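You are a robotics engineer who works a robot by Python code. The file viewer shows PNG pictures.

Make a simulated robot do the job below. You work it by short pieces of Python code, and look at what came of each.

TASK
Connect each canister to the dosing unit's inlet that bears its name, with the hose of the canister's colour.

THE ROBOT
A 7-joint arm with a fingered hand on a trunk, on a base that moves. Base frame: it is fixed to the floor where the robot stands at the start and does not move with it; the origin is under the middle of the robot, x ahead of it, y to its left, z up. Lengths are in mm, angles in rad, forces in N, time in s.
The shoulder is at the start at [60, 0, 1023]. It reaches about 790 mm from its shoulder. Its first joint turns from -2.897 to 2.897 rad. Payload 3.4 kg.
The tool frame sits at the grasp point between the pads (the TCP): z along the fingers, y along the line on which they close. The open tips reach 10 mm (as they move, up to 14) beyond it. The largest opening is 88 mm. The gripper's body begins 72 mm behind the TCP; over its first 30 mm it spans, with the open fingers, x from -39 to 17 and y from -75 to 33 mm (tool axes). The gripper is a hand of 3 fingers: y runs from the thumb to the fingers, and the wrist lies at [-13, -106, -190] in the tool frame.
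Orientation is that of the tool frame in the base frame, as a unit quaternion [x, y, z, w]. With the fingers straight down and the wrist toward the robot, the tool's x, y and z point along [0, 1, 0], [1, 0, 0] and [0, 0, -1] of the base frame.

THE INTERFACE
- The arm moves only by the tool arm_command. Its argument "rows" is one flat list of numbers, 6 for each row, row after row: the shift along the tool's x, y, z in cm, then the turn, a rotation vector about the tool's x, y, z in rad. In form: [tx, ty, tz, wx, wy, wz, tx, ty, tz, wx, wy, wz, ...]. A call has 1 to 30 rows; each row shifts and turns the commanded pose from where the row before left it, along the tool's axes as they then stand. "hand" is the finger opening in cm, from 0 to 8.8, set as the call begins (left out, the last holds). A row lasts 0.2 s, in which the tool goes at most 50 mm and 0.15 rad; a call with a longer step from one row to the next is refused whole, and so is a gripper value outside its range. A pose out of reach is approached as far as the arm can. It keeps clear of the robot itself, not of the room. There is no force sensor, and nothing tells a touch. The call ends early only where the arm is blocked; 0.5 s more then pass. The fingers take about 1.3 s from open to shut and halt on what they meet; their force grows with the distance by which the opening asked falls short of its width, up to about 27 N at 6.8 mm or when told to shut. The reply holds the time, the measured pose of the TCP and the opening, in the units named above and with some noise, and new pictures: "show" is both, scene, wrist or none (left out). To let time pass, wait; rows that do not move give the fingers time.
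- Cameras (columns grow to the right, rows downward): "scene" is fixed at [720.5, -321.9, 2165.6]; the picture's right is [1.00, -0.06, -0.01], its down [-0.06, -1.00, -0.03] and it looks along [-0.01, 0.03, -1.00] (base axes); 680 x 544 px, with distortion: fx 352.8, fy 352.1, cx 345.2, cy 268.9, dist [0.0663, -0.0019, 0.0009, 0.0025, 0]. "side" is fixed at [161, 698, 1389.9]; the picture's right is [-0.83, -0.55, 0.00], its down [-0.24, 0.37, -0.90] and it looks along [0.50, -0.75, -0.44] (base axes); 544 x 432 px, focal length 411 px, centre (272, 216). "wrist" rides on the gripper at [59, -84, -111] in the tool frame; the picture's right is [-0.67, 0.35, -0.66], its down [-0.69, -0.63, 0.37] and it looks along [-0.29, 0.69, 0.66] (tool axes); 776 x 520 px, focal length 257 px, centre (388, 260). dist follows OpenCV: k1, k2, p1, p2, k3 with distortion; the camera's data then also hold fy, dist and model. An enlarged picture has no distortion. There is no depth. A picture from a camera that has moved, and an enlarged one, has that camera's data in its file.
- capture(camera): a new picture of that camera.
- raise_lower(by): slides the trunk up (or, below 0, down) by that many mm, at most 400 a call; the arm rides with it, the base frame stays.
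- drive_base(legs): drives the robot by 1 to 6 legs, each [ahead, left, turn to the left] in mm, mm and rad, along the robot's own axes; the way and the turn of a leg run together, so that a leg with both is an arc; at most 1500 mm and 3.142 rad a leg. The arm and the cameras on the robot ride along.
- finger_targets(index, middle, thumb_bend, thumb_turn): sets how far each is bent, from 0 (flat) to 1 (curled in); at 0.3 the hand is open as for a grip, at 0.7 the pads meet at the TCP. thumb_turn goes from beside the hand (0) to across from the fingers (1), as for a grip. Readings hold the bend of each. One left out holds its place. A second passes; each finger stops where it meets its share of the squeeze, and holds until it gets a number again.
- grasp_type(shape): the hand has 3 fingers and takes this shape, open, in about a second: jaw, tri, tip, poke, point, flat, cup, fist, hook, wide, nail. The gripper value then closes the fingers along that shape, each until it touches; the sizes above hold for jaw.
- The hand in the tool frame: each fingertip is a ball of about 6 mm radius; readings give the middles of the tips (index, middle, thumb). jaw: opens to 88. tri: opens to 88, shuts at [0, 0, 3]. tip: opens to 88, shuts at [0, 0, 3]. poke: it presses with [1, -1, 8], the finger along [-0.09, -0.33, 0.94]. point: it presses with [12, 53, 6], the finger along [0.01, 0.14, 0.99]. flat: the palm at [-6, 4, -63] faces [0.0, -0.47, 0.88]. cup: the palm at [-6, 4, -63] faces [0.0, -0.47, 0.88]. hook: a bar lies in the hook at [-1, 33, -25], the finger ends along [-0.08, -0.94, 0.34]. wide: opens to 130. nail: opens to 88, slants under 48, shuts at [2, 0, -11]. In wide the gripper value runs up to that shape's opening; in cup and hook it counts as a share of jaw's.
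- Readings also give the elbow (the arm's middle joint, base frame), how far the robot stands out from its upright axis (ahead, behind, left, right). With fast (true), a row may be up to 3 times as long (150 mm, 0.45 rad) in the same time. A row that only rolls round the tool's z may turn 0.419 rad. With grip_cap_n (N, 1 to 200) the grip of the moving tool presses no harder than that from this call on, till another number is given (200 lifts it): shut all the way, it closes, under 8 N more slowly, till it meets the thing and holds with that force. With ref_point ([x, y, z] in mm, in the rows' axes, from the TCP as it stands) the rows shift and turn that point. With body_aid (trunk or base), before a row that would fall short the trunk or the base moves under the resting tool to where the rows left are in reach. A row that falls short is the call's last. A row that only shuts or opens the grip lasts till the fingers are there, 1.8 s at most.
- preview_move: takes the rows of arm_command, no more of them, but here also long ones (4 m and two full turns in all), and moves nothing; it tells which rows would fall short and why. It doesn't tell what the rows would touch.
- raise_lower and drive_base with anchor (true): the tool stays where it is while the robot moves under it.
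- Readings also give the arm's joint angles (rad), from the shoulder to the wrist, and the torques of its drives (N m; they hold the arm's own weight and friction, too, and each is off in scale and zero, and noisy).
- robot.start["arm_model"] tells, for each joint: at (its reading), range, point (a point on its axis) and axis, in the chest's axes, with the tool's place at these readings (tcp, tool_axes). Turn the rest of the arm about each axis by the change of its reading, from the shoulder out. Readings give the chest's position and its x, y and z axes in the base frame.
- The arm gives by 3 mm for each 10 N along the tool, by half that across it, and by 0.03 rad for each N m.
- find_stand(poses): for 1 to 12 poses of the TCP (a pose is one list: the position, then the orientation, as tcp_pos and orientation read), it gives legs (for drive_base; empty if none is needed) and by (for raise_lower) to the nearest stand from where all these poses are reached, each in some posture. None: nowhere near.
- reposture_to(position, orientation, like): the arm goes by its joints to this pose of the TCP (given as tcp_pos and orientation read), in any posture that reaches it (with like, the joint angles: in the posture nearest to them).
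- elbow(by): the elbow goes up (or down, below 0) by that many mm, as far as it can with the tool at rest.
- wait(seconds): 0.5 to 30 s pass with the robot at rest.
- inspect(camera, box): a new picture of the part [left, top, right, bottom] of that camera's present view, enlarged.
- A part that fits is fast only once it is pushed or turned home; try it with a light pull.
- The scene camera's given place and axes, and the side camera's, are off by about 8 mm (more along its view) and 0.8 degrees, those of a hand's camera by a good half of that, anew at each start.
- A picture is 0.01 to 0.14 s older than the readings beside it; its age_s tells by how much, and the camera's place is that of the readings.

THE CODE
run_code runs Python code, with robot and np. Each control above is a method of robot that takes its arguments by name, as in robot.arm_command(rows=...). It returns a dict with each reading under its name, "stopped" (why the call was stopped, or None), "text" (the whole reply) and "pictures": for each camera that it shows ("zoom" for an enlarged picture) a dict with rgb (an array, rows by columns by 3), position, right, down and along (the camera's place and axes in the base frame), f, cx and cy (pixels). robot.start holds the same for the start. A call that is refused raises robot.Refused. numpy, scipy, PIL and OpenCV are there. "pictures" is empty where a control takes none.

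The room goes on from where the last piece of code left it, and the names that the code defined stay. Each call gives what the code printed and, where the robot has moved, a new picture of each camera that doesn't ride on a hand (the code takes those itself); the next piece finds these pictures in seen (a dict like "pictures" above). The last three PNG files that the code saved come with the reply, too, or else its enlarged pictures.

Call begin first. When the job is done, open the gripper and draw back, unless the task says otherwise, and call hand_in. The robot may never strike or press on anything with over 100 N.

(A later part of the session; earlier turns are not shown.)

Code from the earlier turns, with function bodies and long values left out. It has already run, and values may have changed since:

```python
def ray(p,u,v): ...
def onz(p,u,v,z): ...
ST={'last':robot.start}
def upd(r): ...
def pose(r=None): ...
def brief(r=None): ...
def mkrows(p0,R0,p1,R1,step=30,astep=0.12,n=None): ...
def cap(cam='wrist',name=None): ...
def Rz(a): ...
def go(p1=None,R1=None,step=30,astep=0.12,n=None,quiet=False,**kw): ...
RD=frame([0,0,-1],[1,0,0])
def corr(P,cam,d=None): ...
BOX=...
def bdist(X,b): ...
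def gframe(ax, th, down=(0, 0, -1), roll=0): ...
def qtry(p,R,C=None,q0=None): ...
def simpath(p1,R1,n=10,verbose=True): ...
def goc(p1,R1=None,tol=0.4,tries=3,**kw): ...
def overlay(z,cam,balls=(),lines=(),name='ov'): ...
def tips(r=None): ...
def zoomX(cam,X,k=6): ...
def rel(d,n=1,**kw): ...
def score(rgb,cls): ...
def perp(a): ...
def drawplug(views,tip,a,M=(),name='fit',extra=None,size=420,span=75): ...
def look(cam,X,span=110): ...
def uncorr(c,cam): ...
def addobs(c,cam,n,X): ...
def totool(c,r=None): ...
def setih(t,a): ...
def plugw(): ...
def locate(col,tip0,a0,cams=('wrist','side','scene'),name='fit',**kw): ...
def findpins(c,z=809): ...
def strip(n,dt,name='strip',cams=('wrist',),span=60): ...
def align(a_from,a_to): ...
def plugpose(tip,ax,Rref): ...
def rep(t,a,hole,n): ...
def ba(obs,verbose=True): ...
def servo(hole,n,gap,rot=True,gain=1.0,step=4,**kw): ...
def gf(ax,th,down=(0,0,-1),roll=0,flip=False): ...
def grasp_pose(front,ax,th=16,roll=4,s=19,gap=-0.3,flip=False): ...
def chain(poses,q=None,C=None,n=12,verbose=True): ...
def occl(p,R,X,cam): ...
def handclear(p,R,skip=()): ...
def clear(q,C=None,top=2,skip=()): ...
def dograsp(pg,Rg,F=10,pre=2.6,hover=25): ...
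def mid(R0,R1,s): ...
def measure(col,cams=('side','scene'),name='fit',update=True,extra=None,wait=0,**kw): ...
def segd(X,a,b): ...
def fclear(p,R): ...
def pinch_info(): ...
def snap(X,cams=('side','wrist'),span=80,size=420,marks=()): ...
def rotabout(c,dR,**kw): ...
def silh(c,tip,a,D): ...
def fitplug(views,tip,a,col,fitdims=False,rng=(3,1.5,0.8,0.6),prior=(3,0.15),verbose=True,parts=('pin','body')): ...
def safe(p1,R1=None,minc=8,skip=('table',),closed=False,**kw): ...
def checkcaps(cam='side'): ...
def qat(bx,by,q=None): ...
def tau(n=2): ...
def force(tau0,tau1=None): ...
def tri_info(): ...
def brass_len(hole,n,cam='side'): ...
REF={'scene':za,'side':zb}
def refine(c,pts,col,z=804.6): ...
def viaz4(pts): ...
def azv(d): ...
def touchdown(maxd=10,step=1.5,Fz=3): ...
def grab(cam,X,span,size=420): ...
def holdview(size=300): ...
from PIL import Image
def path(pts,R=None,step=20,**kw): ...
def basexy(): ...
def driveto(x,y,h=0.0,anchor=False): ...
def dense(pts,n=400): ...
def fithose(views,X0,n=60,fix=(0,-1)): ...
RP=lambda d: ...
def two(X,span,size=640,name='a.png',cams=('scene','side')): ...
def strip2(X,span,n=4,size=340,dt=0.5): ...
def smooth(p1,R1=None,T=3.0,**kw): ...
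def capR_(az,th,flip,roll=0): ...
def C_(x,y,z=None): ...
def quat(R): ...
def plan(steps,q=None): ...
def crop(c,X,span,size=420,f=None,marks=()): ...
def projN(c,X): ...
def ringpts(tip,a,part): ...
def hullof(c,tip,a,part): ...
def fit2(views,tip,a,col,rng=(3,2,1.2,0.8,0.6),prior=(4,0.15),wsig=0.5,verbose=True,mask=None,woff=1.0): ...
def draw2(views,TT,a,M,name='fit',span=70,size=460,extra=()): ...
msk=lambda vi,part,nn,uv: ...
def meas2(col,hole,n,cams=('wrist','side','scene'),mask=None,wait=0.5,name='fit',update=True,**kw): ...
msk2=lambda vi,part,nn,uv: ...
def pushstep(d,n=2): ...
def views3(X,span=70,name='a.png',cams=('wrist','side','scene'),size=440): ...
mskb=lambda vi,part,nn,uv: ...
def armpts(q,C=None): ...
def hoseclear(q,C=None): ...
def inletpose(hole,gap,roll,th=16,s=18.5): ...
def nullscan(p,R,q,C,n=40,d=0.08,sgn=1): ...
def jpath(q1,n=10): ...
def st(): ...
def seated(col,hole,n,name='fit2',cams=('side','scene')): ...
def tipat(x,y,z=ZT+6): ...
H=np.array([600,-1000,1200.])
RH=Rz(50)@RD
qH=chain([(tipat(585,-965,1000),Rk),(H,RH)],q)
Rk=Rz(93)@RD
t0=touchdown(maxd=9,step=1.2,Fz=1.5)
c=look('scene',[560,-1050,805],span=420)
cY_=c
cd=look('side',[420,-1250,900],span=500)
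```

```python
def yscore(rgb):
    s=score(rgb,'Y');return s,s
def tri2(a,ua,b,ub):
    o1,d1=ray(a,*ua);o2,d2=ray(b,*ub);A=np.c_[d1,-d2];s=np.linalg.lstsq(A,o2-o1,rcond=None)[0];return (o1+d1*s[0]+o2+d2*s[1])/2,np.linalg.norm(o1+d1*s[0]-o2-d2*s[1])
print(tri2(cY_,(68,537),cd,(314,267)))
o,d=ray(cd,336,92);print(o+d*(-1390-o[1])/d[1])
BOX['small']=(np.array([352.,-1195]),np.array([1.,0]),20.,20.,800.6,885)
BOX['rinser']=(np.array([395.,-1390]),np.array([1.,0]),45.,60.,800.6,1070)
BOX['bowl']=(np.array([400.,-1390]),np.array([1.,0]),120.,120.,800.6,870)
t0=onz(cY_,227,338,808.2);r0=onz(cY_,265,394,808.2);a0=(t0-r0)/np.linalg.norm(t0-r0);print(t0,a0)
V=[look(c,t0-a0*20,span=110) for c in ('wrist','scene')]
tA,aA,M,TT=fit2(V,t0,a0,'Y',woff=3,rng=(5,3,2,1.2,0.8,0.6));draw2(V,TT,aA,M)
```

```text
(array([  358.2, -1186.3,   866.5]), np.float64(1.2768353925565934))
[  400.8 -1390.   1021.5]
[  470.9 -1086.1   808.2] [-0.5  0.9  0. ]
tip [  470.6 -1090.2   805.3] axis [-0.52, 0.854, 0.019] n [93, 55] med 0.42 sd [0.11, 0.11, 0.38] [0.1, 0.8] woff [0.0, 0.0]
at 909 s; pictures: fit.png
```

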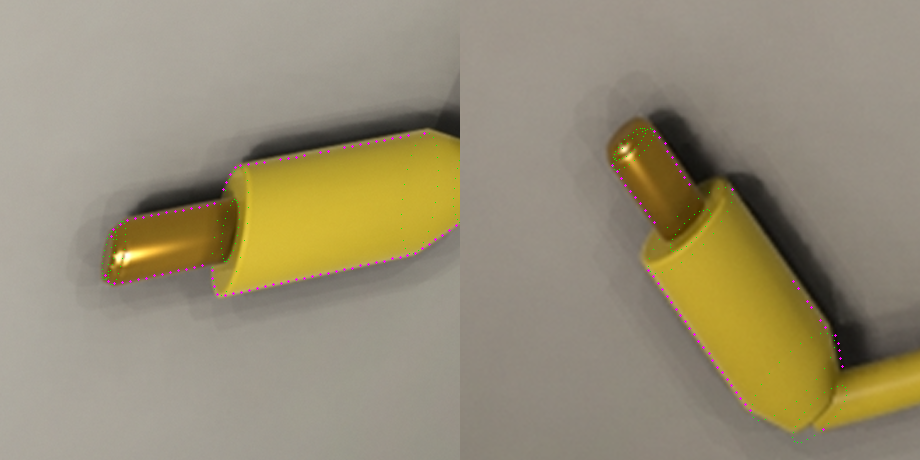

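```python
tA=np.array([470.7,-1088.5,808.2]);aA=np.array([-0.52,0.854,0])
pg,Rg=grasp_pose(tA-16*aA,aA,th=0.5,roll=1.2,s=15.0,flip=True);print(pg,handclear(pg,Rg,skip=('table',)))
plan([(pg+[30,0,220],Rg),(pg+[0,0,40],Rg),(pg,Rg)])
```

```text
[  486.8 -1115.    809.4] [(47, 'small', 14), (90, 'bowl', 11)]
[0.17, 0.08, -0.45, 2.12, 0.89, 0.88, -1.73] fail 0 minj6 0.66 maxstep 0.14 worst (131, 'card4', 'h(-12, 42, -35)', 0.83) end [(131, 'card4', 'h(-12, 42, -35)'), (134, 'tank', 'h(10, 32, -15)')]
[0.34, 0.57, -0.33, 2.25, 1.56, 0.78, -2.57] fail 0 minj6 0.77 maxstep 0.07 worst (53, 'table', 'h(0, -32, -15)', 1.0) end [(53, 'table', 'h(0, -32, -15)'), (74, 'small', 'h(0, -44, -35)')]
[0.37, 0.72, -0.29, 2.2, 1.7, 0.79, -2.71] fail 0 minj6 0.78 maxstep 0.01 worst (13, 'table', 'h(0, -32, -15)', 1.0) end [(13, 'table', 'h(0, -32, -15)'), (47, 'small', 'h(63, -94, -120)')]
at 909 s; pictures: none, as the robot has not moved
```

```python
safe(pg+[30,0,220],Rg,step=20)
safe(pg+[0,0,40],Rg,step=15);st()
upd(robot.wait(seconds=0.5))
def ontable(col,t0,a0,name='fit'):
    c=look('wrist',t0-a0*20,span=110)
    t,a,M,TT=fit2([c],t0,a0,col,woff=0.01,rng=(5,3,2,1.2,0.8,0.6));draw2([c],TT,a,M,name)
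    o=c['position'];f=lambda X:o+(X-o)*(808.2-o[2])/(X[2]-o[2])
    t1,r1=f(t),f(t-43*a);a1=(t1-r1)/np.linalg.norm(t1-r1);print('len',np.linalg.norm(t1-r1).round(1));m=(t1+r1)/2
    return m+21.5*a1,a1
tA,aA=ontable('Y',tA,aA);print(tA,aA.round(3).tolist())
cap('wrist','w')
```

```text
t 911.5 p [  516.4 -1115.7  1027.7] w 24.1 stop None q [0.18, 0.09, -0.44, 2.11, 0.9, 0.89, -1.74] elb [215.1, -1024.1, 1370.5]
   err [-0.4 -0.7 -1.7] [0.3, 0.13, 0.35]
   worst (131, 'card4', 'h(-12, 42, -35)', 0.83)
t 914.6 p [  484.9 -1115.1   847.7] w 24.1 stop None q [0.32, 0.57, -0.35, 2.26, 1.57, 0.78, -2.57] elb [318.1, -1062.8, 1311.5]
   err [-1.9 -0.1 -1.7] [-0.11, 0.11, -0.16]
   worst (74, 'small', 'h(0, -44, -35)', 1.0)
    [(74, 'small', 'h(0, -44, -35)'), (92, 'tank', 'h(10, 42, -35)')] [('blueHose', 1037, 'upper'), ('redHose', 1094, 'upper')]
tip [  470.3 -1089.1   808.7] axis [-0.558, 0.828, 0.062] n [65] med 0.16 sd [1.14, 0.48, 2.16] [2.2, 2.5] woff [0.0, 0.0]
len 41.8
[  470.2 -1088.5   808.2] [-0.531, 0.848, 0.0]
at 915 s; pictures: scene, side, fit.png, w.png
```

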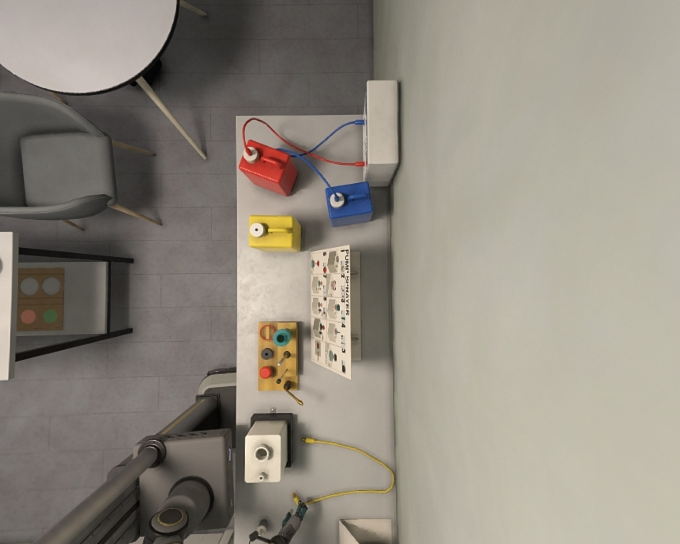

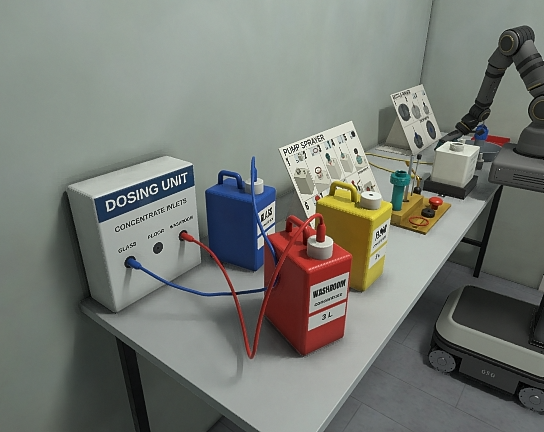

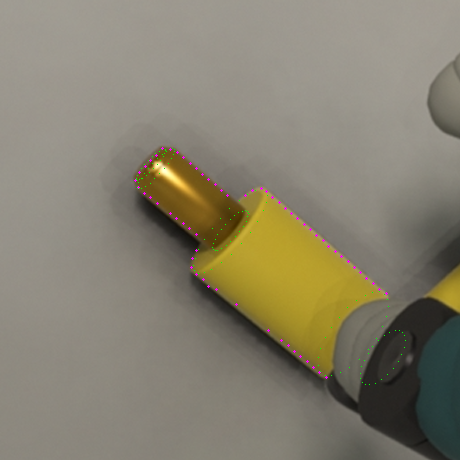

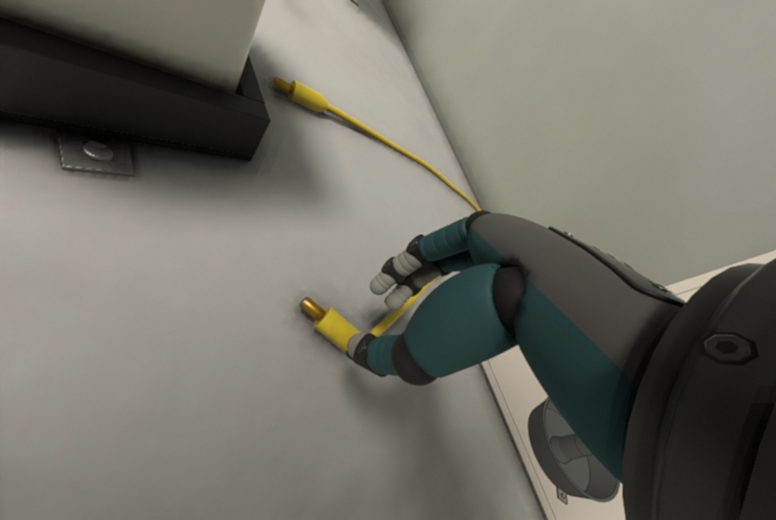

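```python
aA=np.array([-0.527,0.85,0]);aA/=np.linalg.norm(aA)
pg,Rg=grasp_pose(tA-16*aA,aA,th=0.5,roll=1.2,s=15.5,flip=True)
goc(pg+[0,0,4],Rg,step=6,tol=0.7,tries=1);st()
print([x.round(1) for x in tips()])
t0=touchdown(maxd=10,step=1.5,Fz=3)
Image.fromarray(np.hstack([snap(pg,cams=(c,),span=80,marks=tips()) for c in ('wrist','scene')])).save('a.png')
p,R=pose();print('plug front in tool',R.T@(tA-16*aA-p),[( (tA-16*aA-x)@aA).round(1) for x in tips()])
```

```text
t 917.2 p [  486.7 -1116.6   812.9] w 24.1 stop None q [0.35, 0.71, -0.31, 2.21, 1.68, 0.8, -2.69] elb [343.3, -1075.6, 1289.2]
   err [-0.1 -1.2 -0.5] [-0.22, -0.1, 0.14] [(18, 'table', 'h(0, -32, -15)'), (50, 'small', 'h(63, -94, -120)')]
    [(50, 'small', 'h(63, -94, -120)'), (92, 'bowl', 'h(-13, -52, -119)')] [('blueHose', 1037, 'upper'), ('redHose', 1094, 'upper')]
[array([  499.5, -1100.9,   809.5]), array([  506.5, -1112.6,   809.8]), array([  469.3, -1127.1,   809.3])]
touch [  485.7 -1115.2   810.3] [-0.5  0.5 -6.8] [806.8, 807.0, 806.1]
plug front in tool [14.8  0.9  2.2] [np.float64(8.2), np.float64(21.8), np.float64(15.3)]
at 923 s; pictures: scene, side, a.png
```

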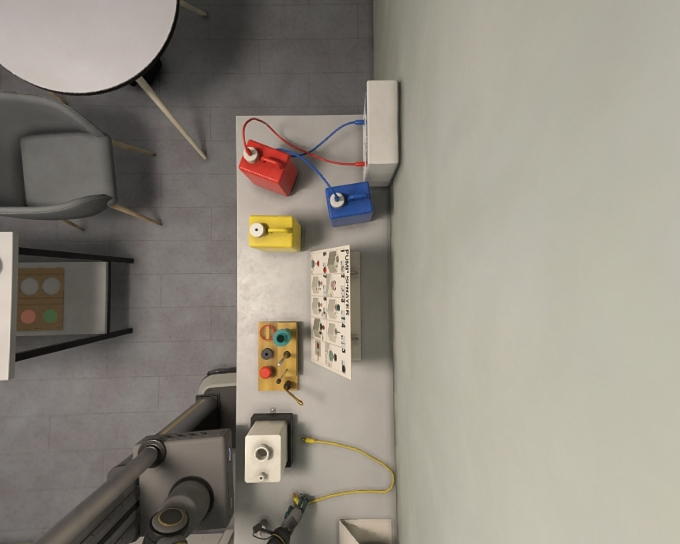

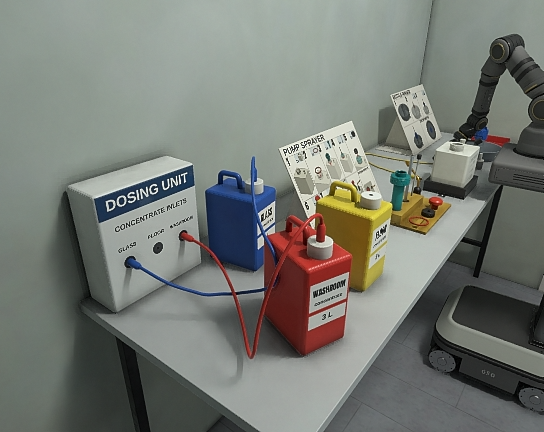

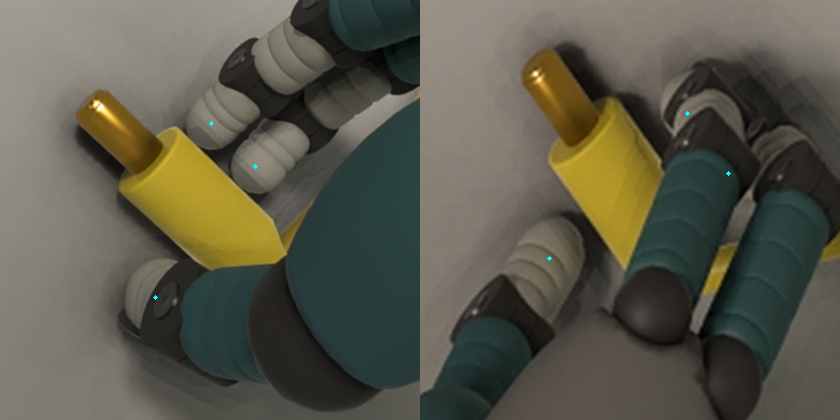

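```python
r=upd(robot.arm_command(rows=[0]*12,hand=0,grip_cap_n=6));print(r['width'],r['fingertips'],[x.round(1) for x in tips()])
r=upd(robot.arm_command(rows=[0]*12,hand=0,grip_cap_n=12));print(r['width'],r['fingertips'],[x.round(1) for x in tips()])
setih(tA,aA)
rel([0,0,12],n=4)
r=upd(robot.arm_command(rows=[0]*12,hand=0,grip_cap_n=16));print(r['width'],r['fingertips'])
for i in range(2):
    t,a,V=meas2('Y',None,None,cams=('wrist','scene'),woff=2,wait=2,rng=(4,3,2,1.2,0.8,0.6));tri_info()
two([640,-1020,805],440,cams=('scene',))
```

```text
6.0 [[8.0, 6.6, 3.6], [-7.5, 9.6, 2.8], [-0.5, -17.1, 3.6]] [array([  485.8, -1105.2,   806.9]), array([  496.5, -1116.7,   807.7]), array([  470.2, -1124.9,   806.6])]
5.9 [[7.4, 5.4, 4.5], [-7.5, 9.6, 2.8], [-0.2, -15.6, 3.4]] [array([  485.3, -1106.4,   805.9]), array([  496.7, -1116.8,   807.6]), array([  471.5, -1124. ,   806.7])]
5.7 [[6.3, 5.3, 2.9], [-6.2, 8.2, 3.4], [-0.8, -15.0, 3.9]]
tip [  464.8 -1093.4   816.4] axis [-0.634, 0.772, -0.038] n [53, 47] med 0.20 sd [0.49, 1.39, 2.4] [0.2, 0.5] woff [-0.19, 1.73]
in hand [31.2 -4.9  2.9] [0.991, -0.128, 0.041] w 5.0
(s 10.9 beyond 2.2) (s 23.2 beyond 2.1) (s 14.4 beyond 2.4) theta 2.4 yaw -7.3 w 5.0
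tip [  464.6 -1093.6   815.8] axis [-0.633, 0.773, -0.039] n [52, 49] med 0.21 sd [0.42, 1.18, 2.04] [0.2, 0.5] woff [0.17, 1.29]
in hand [31.2 -5.2  3.5] [0.991, -0.127, 0.043] w 5.0
(s 10.9 beyond 1.6) (s 23.2 beyond 1.5) (s 14.4 beyond 1.8) theta 2.4 yaw -7.3 w 5.0
at 931 s; pictures: scene, side, fit.png, a.png
```

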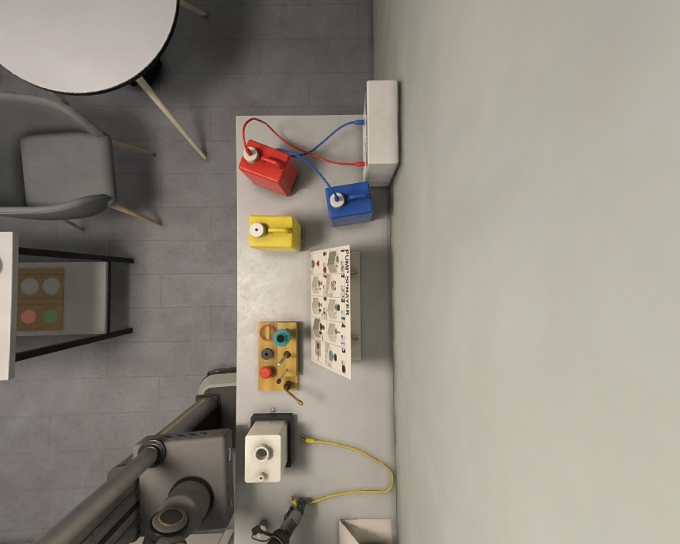

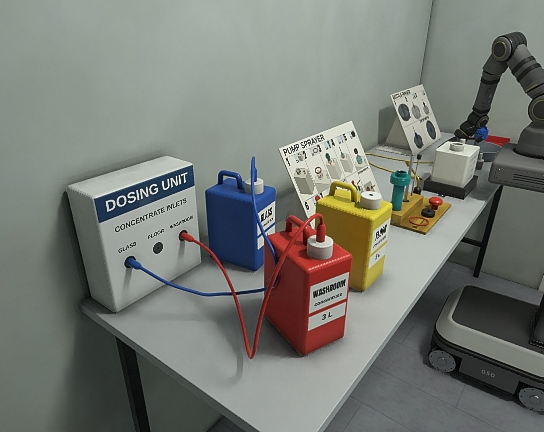

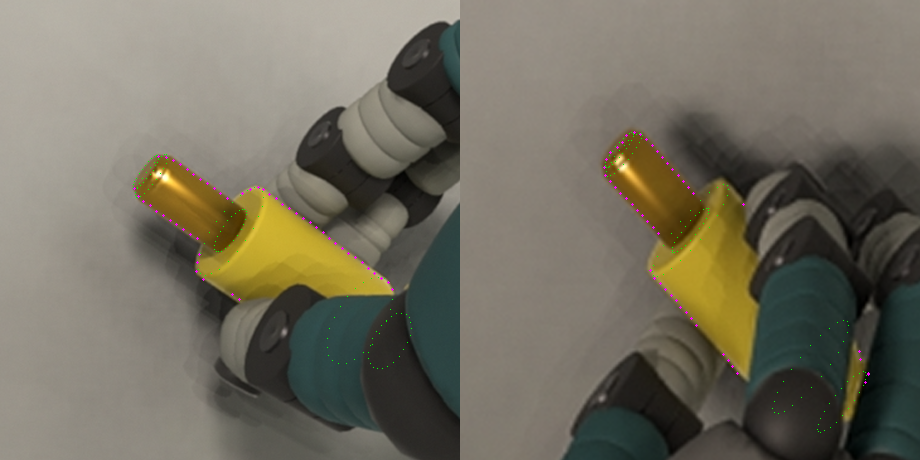

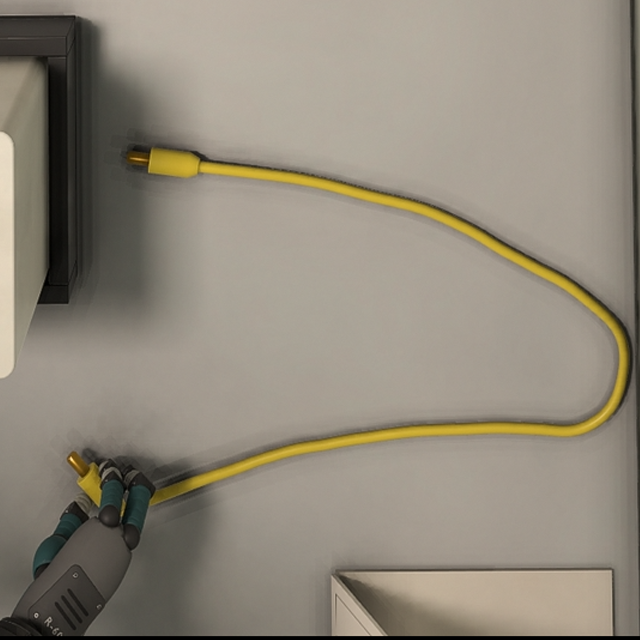

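```python
p,R=pose()
safe(p+[15,10,70],None,step=10)
safe([560,-1080,980],None,step=12);st()
upd(robot.wait(seconds=1))
t,a=plugw()
Image.fromarray(np.hstack([grab('scene',t-a*50,160,480),grab('side',t-a*50,200,480),grab('scene',[660,-1020,850],480,480)])).save('a.png')
cap('wrist','w');print(ST['last']['joint angles'])
```

```text
t 932.9 p [  499.6 -1106.7   890.4] w 4.3 stop None q [0.26, 0.43, -0.37, 2.26, 1.42, 0.76, -2.37] elb [294.0, -1042.9, 1337.2]
   err [-0.9  0.6  1.2] [0.0, 0.0, 0.0]
   worst (60, 'small', 'h(63, -94, -120)', 0.17)
t 935.3 p [  562.  -1080.    978.4] w 5.1 stop None q [0.1, 0.27, -0.38, 2.07, 1.09, 0.75, -1.82] elb [264.5, -1019.1, 1351.5]
   err [ 2.   0.  -1.6] [-0.1, 0.06, -0.1]
   worst (92, 'tank', 'h(10, 42, -35)', 0.17)
    [(116, 'card4', 'h(-14, 30, -72)'), (117, 'tank', 'h(0, -32, -15)')] [('blueHose', 996, 'h(10, 42, -35)'), ('redHose', 1094, 'upper')]
[0.101, 0.272, -0.379, 2.075, 1.093, 0.752, -1.824]
at 936 s; pictures: scene, side, a.png, w.png
```

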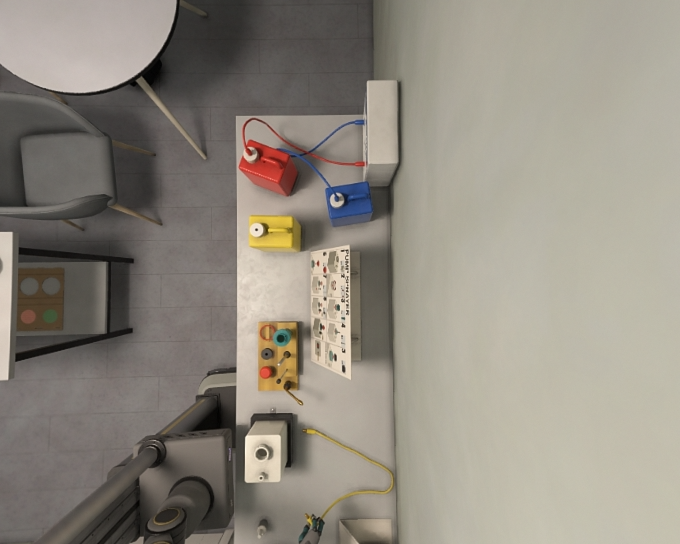

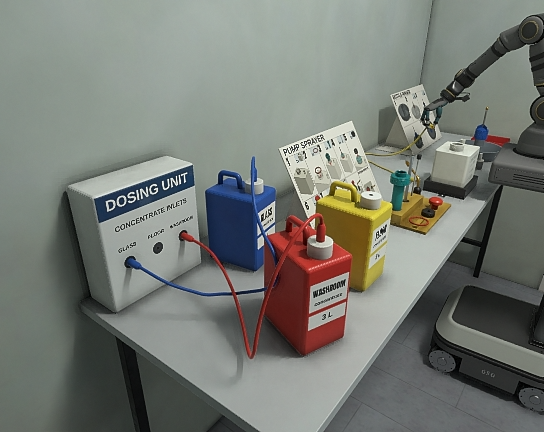

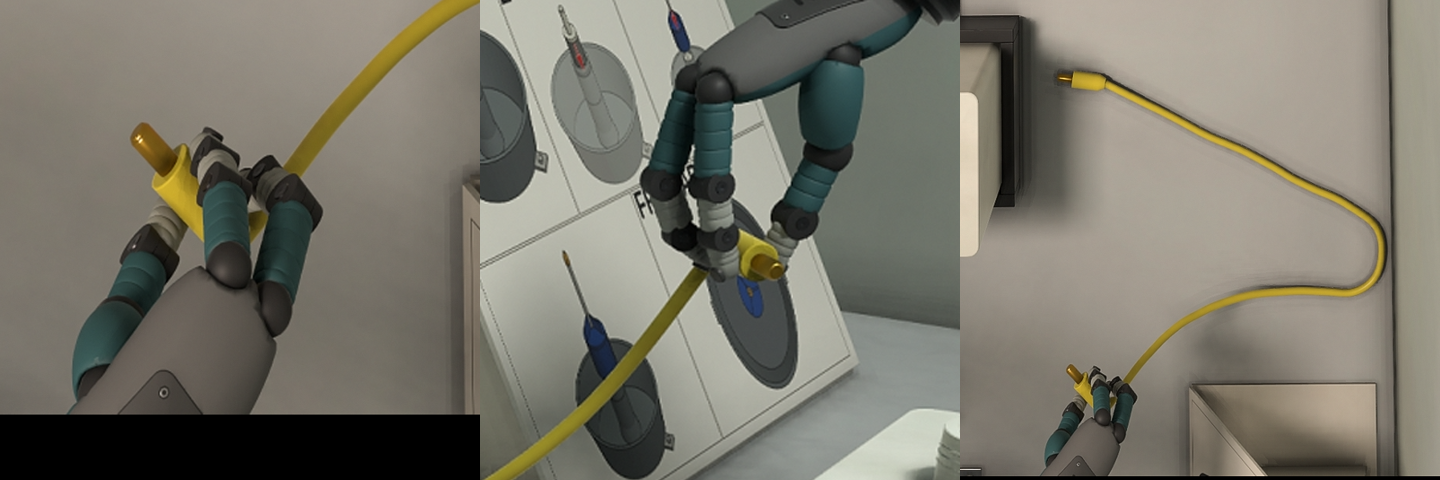

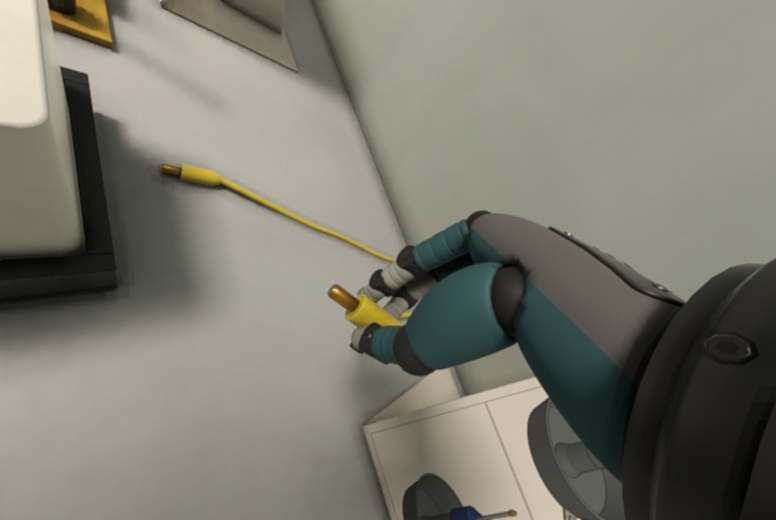

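```python
def FR(pitch,spin,az=0):
    # fingers pitched up from straight down (deg), spin: 0 = pin to +y, 90 = pin up, -90 = pin down
    return Rz(az)@RP(pitch)@Rz(-spin)
print(FR(90,0).round(2).tolist(),FR(90,90).round(2).tolist(),FR(90,-90).round(2).tolist())
plan([([620,-1010,1130],FR(30,0,10)),([640,-980,1300],FR(60,0)),([640,-980,1480],FR(90,0)),([600,-990,1620],FR(105,0)),([560,-1000,1720],FR(115,0))])
```

```text
[[0.0, 0.0, 1.0], [1.0, 0.0, 0.0], [0.0, 1.0, -0.0]] [[-0.0, 0.0, 1.0], [0.0, 1.0, 0.0], [-1.0, 0.0, -0.0]] [[0.0, 0.0, 1.0], [0.0, -1.0, 0.0], [1.0, 0.0, -0.0]]
[-0.04, -0.15, -0.23, 2.26, 1.9, 0.34, -2.09] fail 0 minj6 0.34 maxstep 0.14 worst (116, 'tank', 'h(0, -32, -15)', 0.08) end [(164, 'tank', 'upper'), (173, 'card4', 'h(-10, 32, -15)')]
[0.8, -0.42, 0.67, 2.21, 2.84, 0.48, -2.6] fail 0 minj6 0.32 maxstep 0.21 worst (164, 'tank', 'upper', 0.08) end [(164, 'tank', 'upper'), (198, 'neck', 'upper')]
[1.85, -1.13, 0.93, 1.92, 2.84, 0.83, -1.64] fail 5 minj6 0.51 maxstep 0.21 worst (164, 'tank', 'upper', 0.08) end [(164, 'tank', 'upper'), (192, 'neck', 'upper')]
[0.57, -0.23, 0.43, 1.59, 2.84, 0.72, -2.95] fail 12 minj6 0.72 maxstep 0.50 worst (164, 'tank', 'upper', 0.08) end [(164, 'tank', 'upper'), (198, 'neck', 'upper')]
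[0.21, -0.11, 0.13, 1.23, 2.84, 0.63, -2.98] fail 12 minj6 0.63 maxstep 0.09 worst (164, 'tank', 'upper', 0.08) end [(164, 'tank', 'upper'), (198, 'neck', 'upper')]
at 936 s; pictures: none, as the robot has not moved
```

```python
ST_=[([620,-1000,1130],FR(0,0)),([640,-995,1280],FR(45,0)),([640,-995,1450],FR(85,0)),([600,-995,1600],FR(100,0)),([560,-995,1700],FR(112,0))]
plan(ST_)
p0,R0=pose();rows=[]
for p1,R1 in ST_:
    rows+=list(mkrows(p0,R0,np.array(p1,float),R1,45,0.14,None));p0,R0=np.array(p1,float),R1
print(len(rows)/6);print(robot.preview_move(rows=[float(x) for x in rows[:180]])['text'][:300])
```

```text
[-0.3, 0.03, -0.34, 1.82, 0.06, 0.65, -0.08] fail 0 minj6 0.56 maxstep 0.17 worst (116, 'tank', 'h(0, -32, -15)', 0.08) end [(164, 'tank', 'upper'), (170, 'card4', 'h(-10, 32, -15)')]
[-0.06, -0.3, -0.07, 2.08, -0.19, -0.07, 0.17] fail 0 minj6 0.00 maxstep 0.07 worst (164, 'tank', 'upper', 0.08) end [(164, 'tank', 'upper'), (198, 'neck', 'upper')]
[0.08, -0.27, 0.04, 1.98, -0.05, -0.7, 0.07] fail 0 minj6 0.12 maxstep 0.05 worst (164, 'tank', 'upper', 0.08) end [(164, 'tank', 'upper'), (198, 'neck', 'upper')]
[0.08, -0.25, 0.04, 1.64, -0.04, -0.64, 0.08] fail 0 minj6 0.64 maxstep 0.04 worst (164, 'tank', 'upper', 0.08) end [(164, 'tank', 'upper'), (198, 'neck', 'upper')]
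[0.09, -0.17, 0.04, 1.33, -0.03, -0.62, 0.07] fail 0 minj6 0.62 maxstep 0.03 worst (164, 'tank', 'upper', 0.08) end [(164, 'tank', 'upper'), (198, 'neck', 'upper')]
23.0
every row is in reach
fingertips at the last pose, as now bent (base frame): [[562.0, -989.0, 1709.0], [560.0, -1007.0, 1711.0], [569.0, -999.0, 1689.0]]
at 936 s; pictures: scene, side
```

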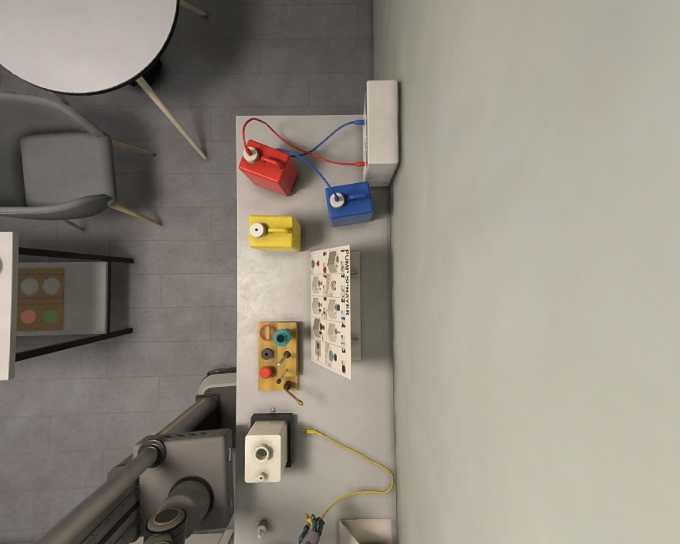

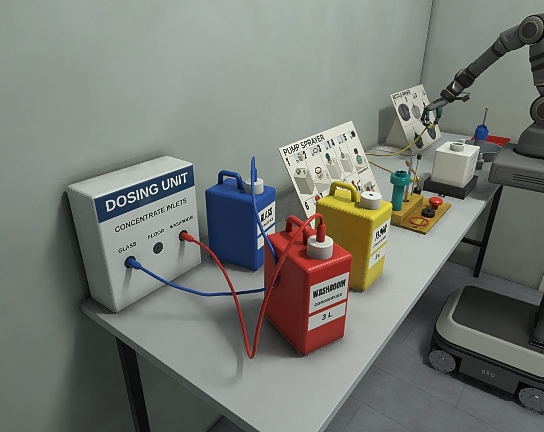

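```python
go([630,-1000,1130],FR(0,0),step=14,astep=0.08)
go([680,-995,1280],FR(45,0),step=14,astep=0.08)
go([700,-995,1400],FR(75,0),step=12,astep=0.08)
upd(robot.wait(seconds=1))
Image.fromarray(np.hstack([grab('scene',[660,-980,850],560,640),grab('side',[660,-980,1080],760,640)])).save('a.png')
cap('wrist','w');print(ST['last']['joint angles'],ST['last']['fingertips'])
```

```text
t 939.6 p [  630.6 -1001.5  1131.9] w 4.5 stop None q [-0.3, 0.07, -0.36, 1.77, 0.1, 0.66, -0.11] elb [217.2, -995.5, 1371.8]
   err [ 0.6 -1.5  1.9] [0.41, -0.08, 0.16]
t 942.9 p [ 679.3 -993.9 1277.9] w 5.6 stop None q [-0.07, -0.14, -0.09, 1.94, -0.07, -0.09, 0.06] elb [160.6, -999.7, 1374.2]
   err [-0.7  1.1 -2.1] [-0.16, -0.15, -0.24]
t 945.7 p [ 700.1 -993.8 1399.9] w 4.2 stop None q [-0.05, -0.08, -0.07, 1.84, -0.04, -0.57, 0.04] elb [177.6, -999.4, 1373.8]
   err [ 0.1  1.2 -0.1] [0.03, 0.22, -0.18]
[-0.051, -0.077, -0.072, 1.84, -0.044, -0.571, 0.042] [[7.2, -1.8, 1.4], [-7.6, 4.4, 1.1], [-0.7, -3.1, -0.3]]
at 948 s; pictures: scene, side, a.png, w.png
```

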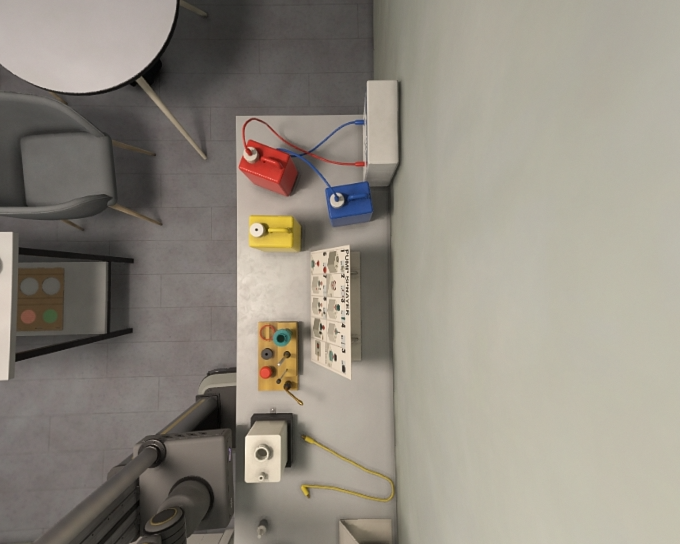

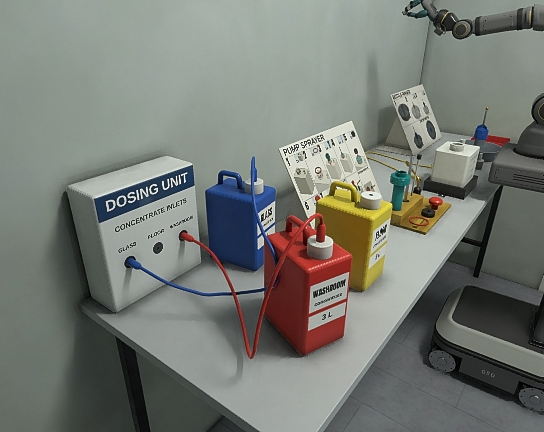

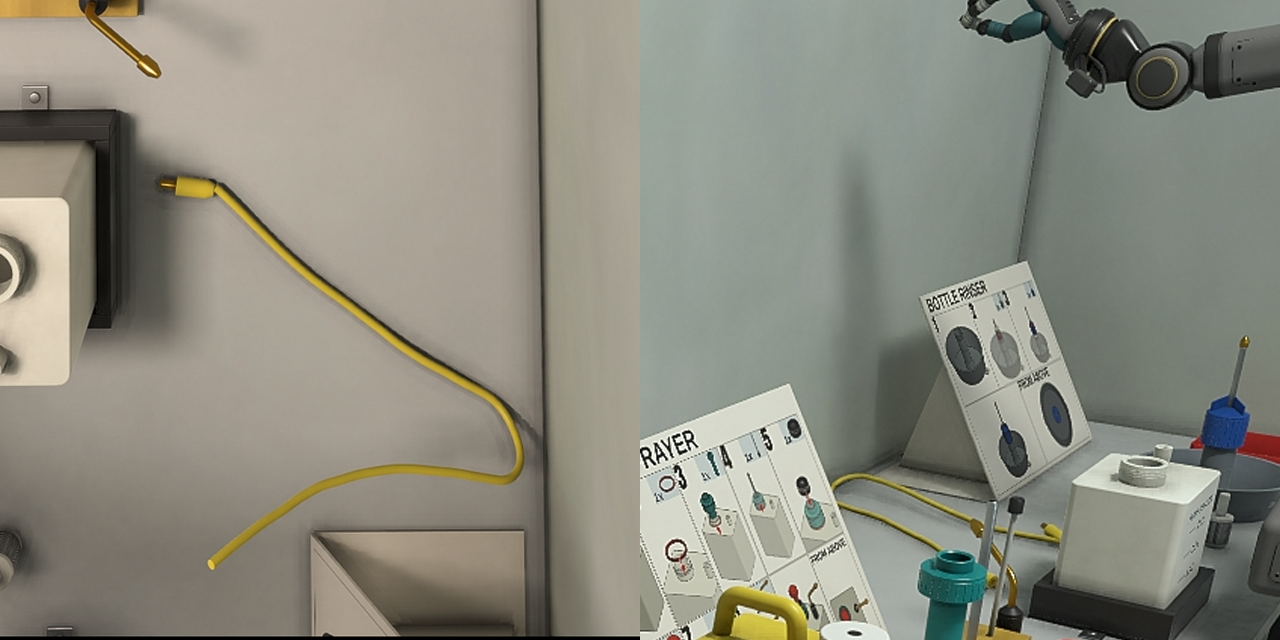

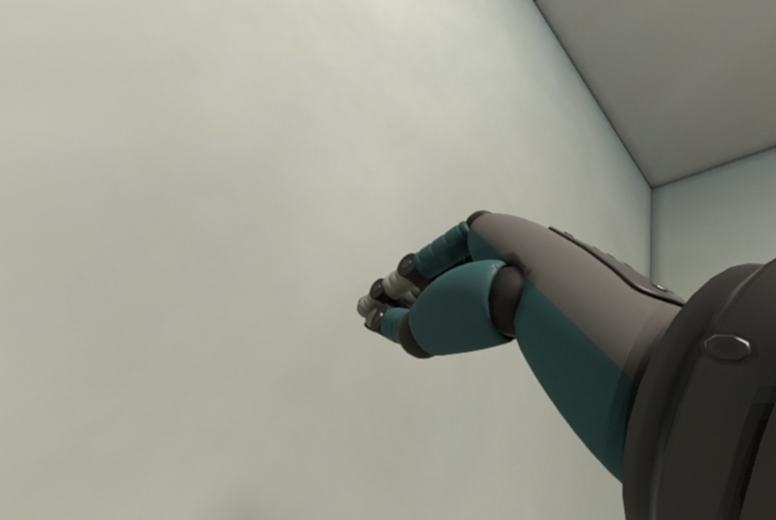

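```python
print(ST['last']['width'])
upd(robot.arm_command(rows=[0]*12,hand=2.6))
c=look('scene',[640,-1010,805],span=460);Image.fromarray(c['rgb']).save('cs.png');cY_=c
print(type(REF),list(REF.keys()) if isinstance(REF,dict) else len(REF))
cd=look('side',[450,-950,880],span=700);Image.fromarray(cd['rgb']).save('cd.png')
```

```text
3.8
<class 'dict'> ['scene', 'side']
at 949 s; pictures: scene, side, cs.png, cd.png
```

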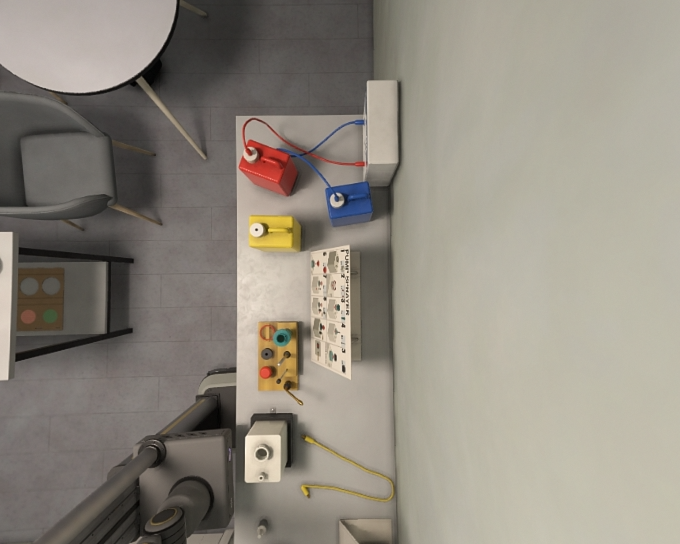

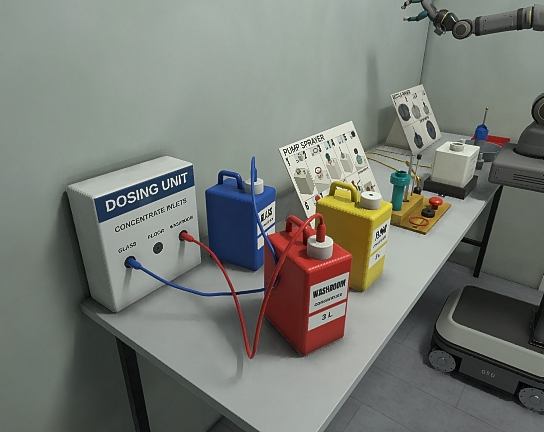

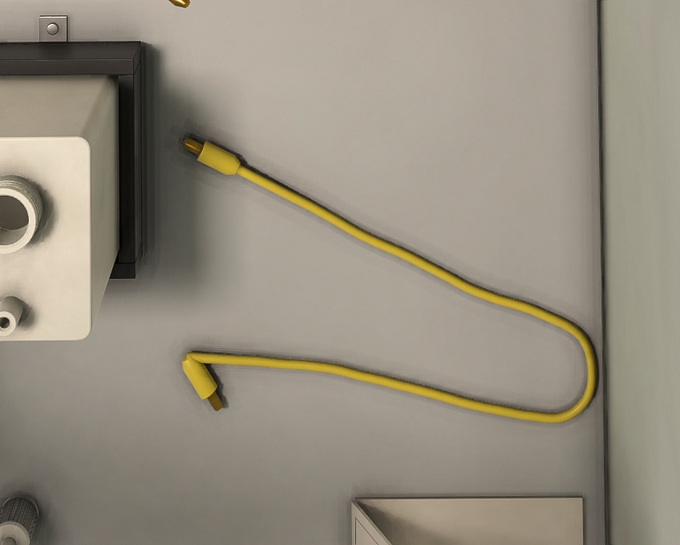

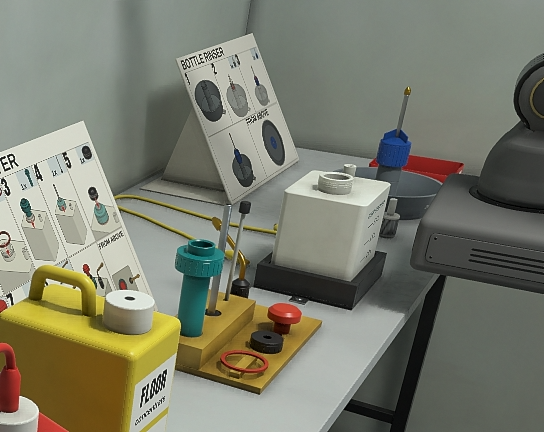

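```python
print([onz(cY_,u,v,804.6).round(1) for u,v in [(593,380),(535,365),(238,168),(190,357)]])
upd(robot.grasp_type(shape='poke'))
Rk=RP(14)
safe([700,-1040,1150],Rk,step=25,astep=0.1);st()
safe(tipat(795,-1090,900),Rk,step=20);st()
safe(tipat(798,-1090,830),Rk,step=12);st()
goc(tipat(798,-1090,811),Rk,step=6,tol=1,tries=1)
t0=touchdown(maxd=9,step=1.2,Fz=1.5)
two([690,-1000,805],420,cams=('scene',))
```

```text
[array([  843.4, -1106.5,   804.6]), array([  796.1, -1091. ,   804.6]), array([ 560.1, -912.7,  804.6]), array([  509.4, -1065.1,   804.6])]
t 954.0 p [  699.7 -1041.6  1152.5] w 0.0 stop None q [-0.27, 0.21, -0.47, 1.65, -2.65, -0.45, 2.65] elb [248.3, -989.8, 1360.6]
   err [-0.3 -1.6  2.5] [-0.16, -0.13, -0.02]
   worst (131, 'wall', 'h(-12, 42, -35)', 1.0)
    [(130, 'wall', 'h(-12, 42, -35)'), (148, 'card4', 'h(0, -32, -15)')] [('blueHose', 923, 'h(63, -94, -120)'), ('redHose', 1086, 'elbow')]
t 957.3 p [  787.8 -1089.4   900.6] w 0.0 stop None q [0.45, 0.98, 0.36, 1.34, -1.88, -0.0, 1.49] elb [378.6, -1091.5, 1228.3]
   err [-0.1  1.4 -1.7] [0.06, 0.27, 0.17]
   worst (28, 'card4', 'h(-13, -70, -143)', 1.0)
    [(29, 'card4', 'h(-13, -70, -143)'), (39, 'wall', 'h(-12, 42, -35)')] [('blueHose', 948, 'h(63, -94, -120)'), ('redHose', 1094, 'upper')]
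t 959.0 p [  791.7 -1092.4   832.6] w 0.0 stop None q [0.64, 1.27, 0.68, 1.24, -2.18, 0.17, 1.44] elb [381.9, -1134.8, 1165.5]
   err [ 0.8 -1.6  0.3] [0.14, 0.19, 0.18]
   worst (29, 'card4', 'h(-13, -70, -143)', 0.17)
    [(27, 'card4', 'h(-13, -70, -143)'), (35, 'wall', 'h(-12, 42, -35)')] [('blueHose', 957, 'h(63, -94, -120)'), ('redHose', 1094, 'upper')]
t 960.6 p [  791.6 -1090.3   812.6] w 0.0 stop None q [0.67, 1.37, 0.76, 1.21, -2.3, 0.21, 1.46] elb [381.4, -1141.8, 1140.0]
   err [ 0.7  0.5 -0.7] [0.16, -0.29, 0.02] [(7, 'table', 'h(0, -32, -15)'), (29, 'card4', 'h(-13, -70, -143)')]
touch [  791.2 -1091.6   807.6] [-2.2  0.8 -2. ] [805.1, 845.3, 839.5]
at 967 s; pictures: scene, side, a.png
```

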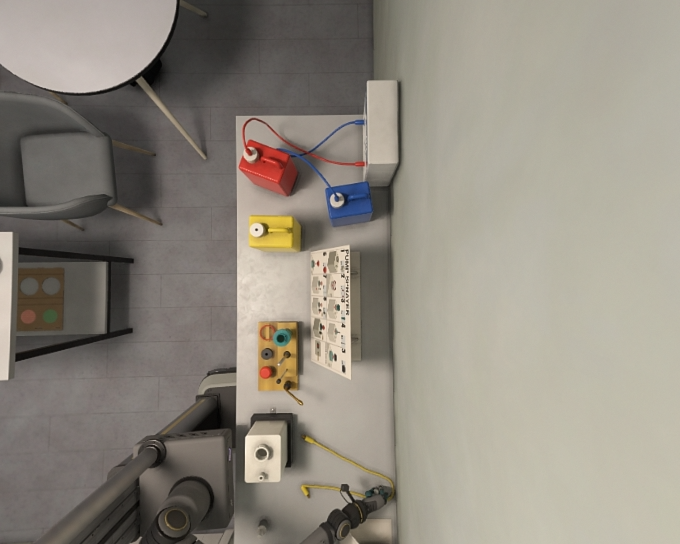

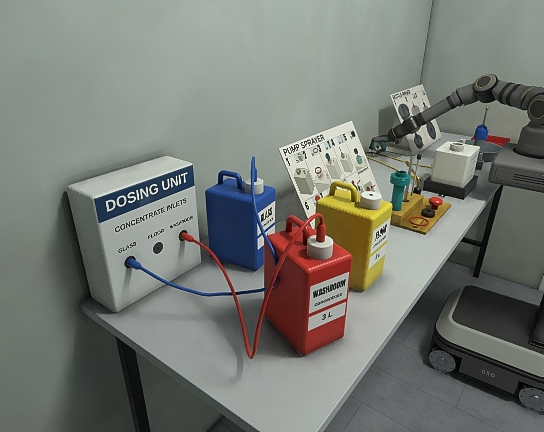

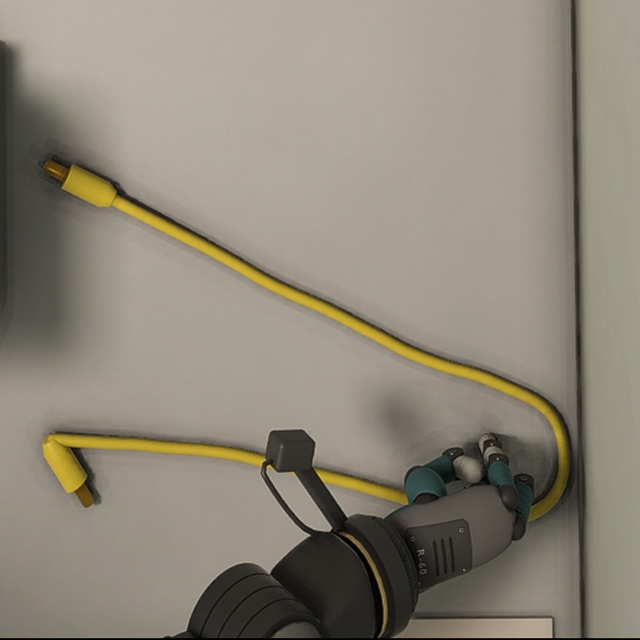

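```python
rel([0,0,4],n=1)
upd(robot.elbow(by=45));brief();st()
p,R=pose()
plan([(p+[-5,110,-2.5],R),(p+[-30,250,-2.5],R)])
```

```text
t 968.5 p [  793.1 -1091.5   811.9] w 0.0 stop None q [0.58, 1.31, 0.6, 1.2, -2.47, 0.14, 1.78] elb [391.2, -1124.9, 1148.3]
    [(30, 'card4', 'h(-13, -70, -143)'), (34, 'card3', 'h(-13, -52, -119)')] [('blueHose', 958, 'h(63, -94, -120)'), ('redHose', 1094, 'upper')]
[0.42, 1.29, 0.66, 1.3, -2.42, 0.37, 1.82] fail 0 minj6 0.17 maxstep 0.02 worst (5, 'table', 'h(0, -32, -15)', 0.92) end [(5, 'table', 'h(0, -32, -15)'), (47, 'wall', 'h(-12, 42, -35)')]
[0.17, 1.32, 0.73, 1.32, -2.31, 0.63, 1.85] fail 0 minj6 0.39 maxstep 0.03 worst (5, 'table', 'h(0, -32, -15)', 0.08) end [(5, 'table', 'h(0, -32, -15)'), (66, 'tank', 'fore')]
at 969 s; pictures: scene, side
```

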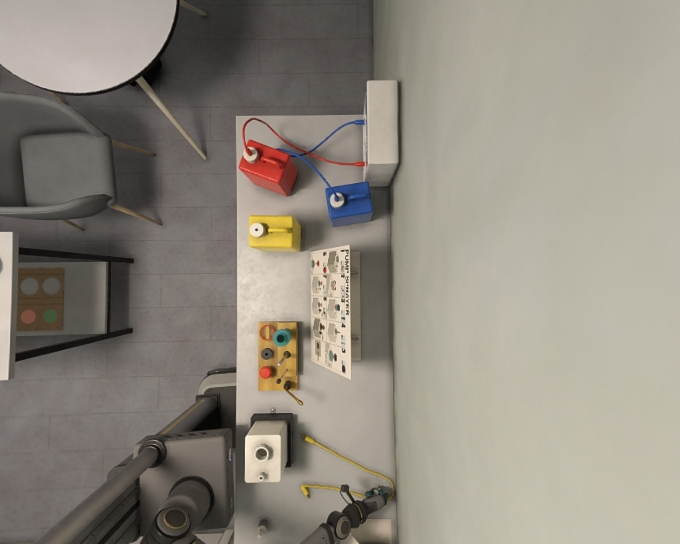

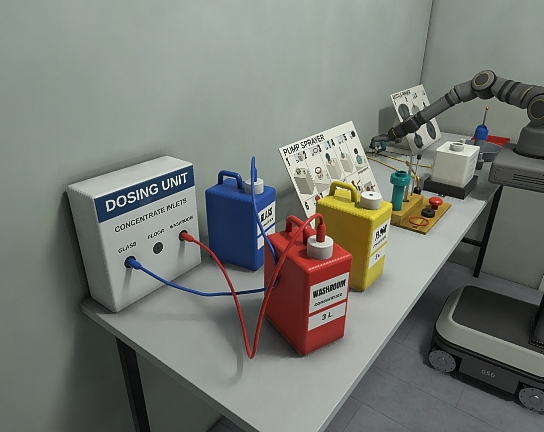

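```python
rel([0,0,-3],n=2);print(tips()[0])
rel([-10,120,0],n=14);print(force(t0,tau(1)),tips()[0]);st()
two([690,-960,805],460,cams=('scene',),name='b.png')
rel([-20,100,0],n=12);print(force(t0,tau(1)),tips()[0]);st();brief()
two([690,-960,805],460,cams=('scene',))
```

```text
[  792.7 -1088.8   804.2]
[ 1.2 -0.  -2.4] [ 783.5 -967.3  805.2]
    [(53, 'wall', 'h(-12, 42, -35)'), (81, 'tank', 'fore')] [('blueHose', 840, 'h(63, -94, -120)'), ('redHose', 1028, 'h(63, -94, -120)')]
[ 1.7  0.1 -3.7] [ 762.8 -868.4  804.7]
    [(67, 'tank', 'fore'), (78, 'wall', 'h(-12, 42, -35)')] [('blueHose', 744, 'h(63, -94, -120)'), ('redHose', 928, 'h(63, -94, -120)')]
t 976.8 p [ 761.4 -870.6  808.3] w 0.0 stop None q [0.24, 1.3, 0.72, 1.37, -2.37, 0.6, 1.88] elb [419.8, -1038.4, 1154.7]
at 977 s; pictures: scene, side, b.png, a.png
```

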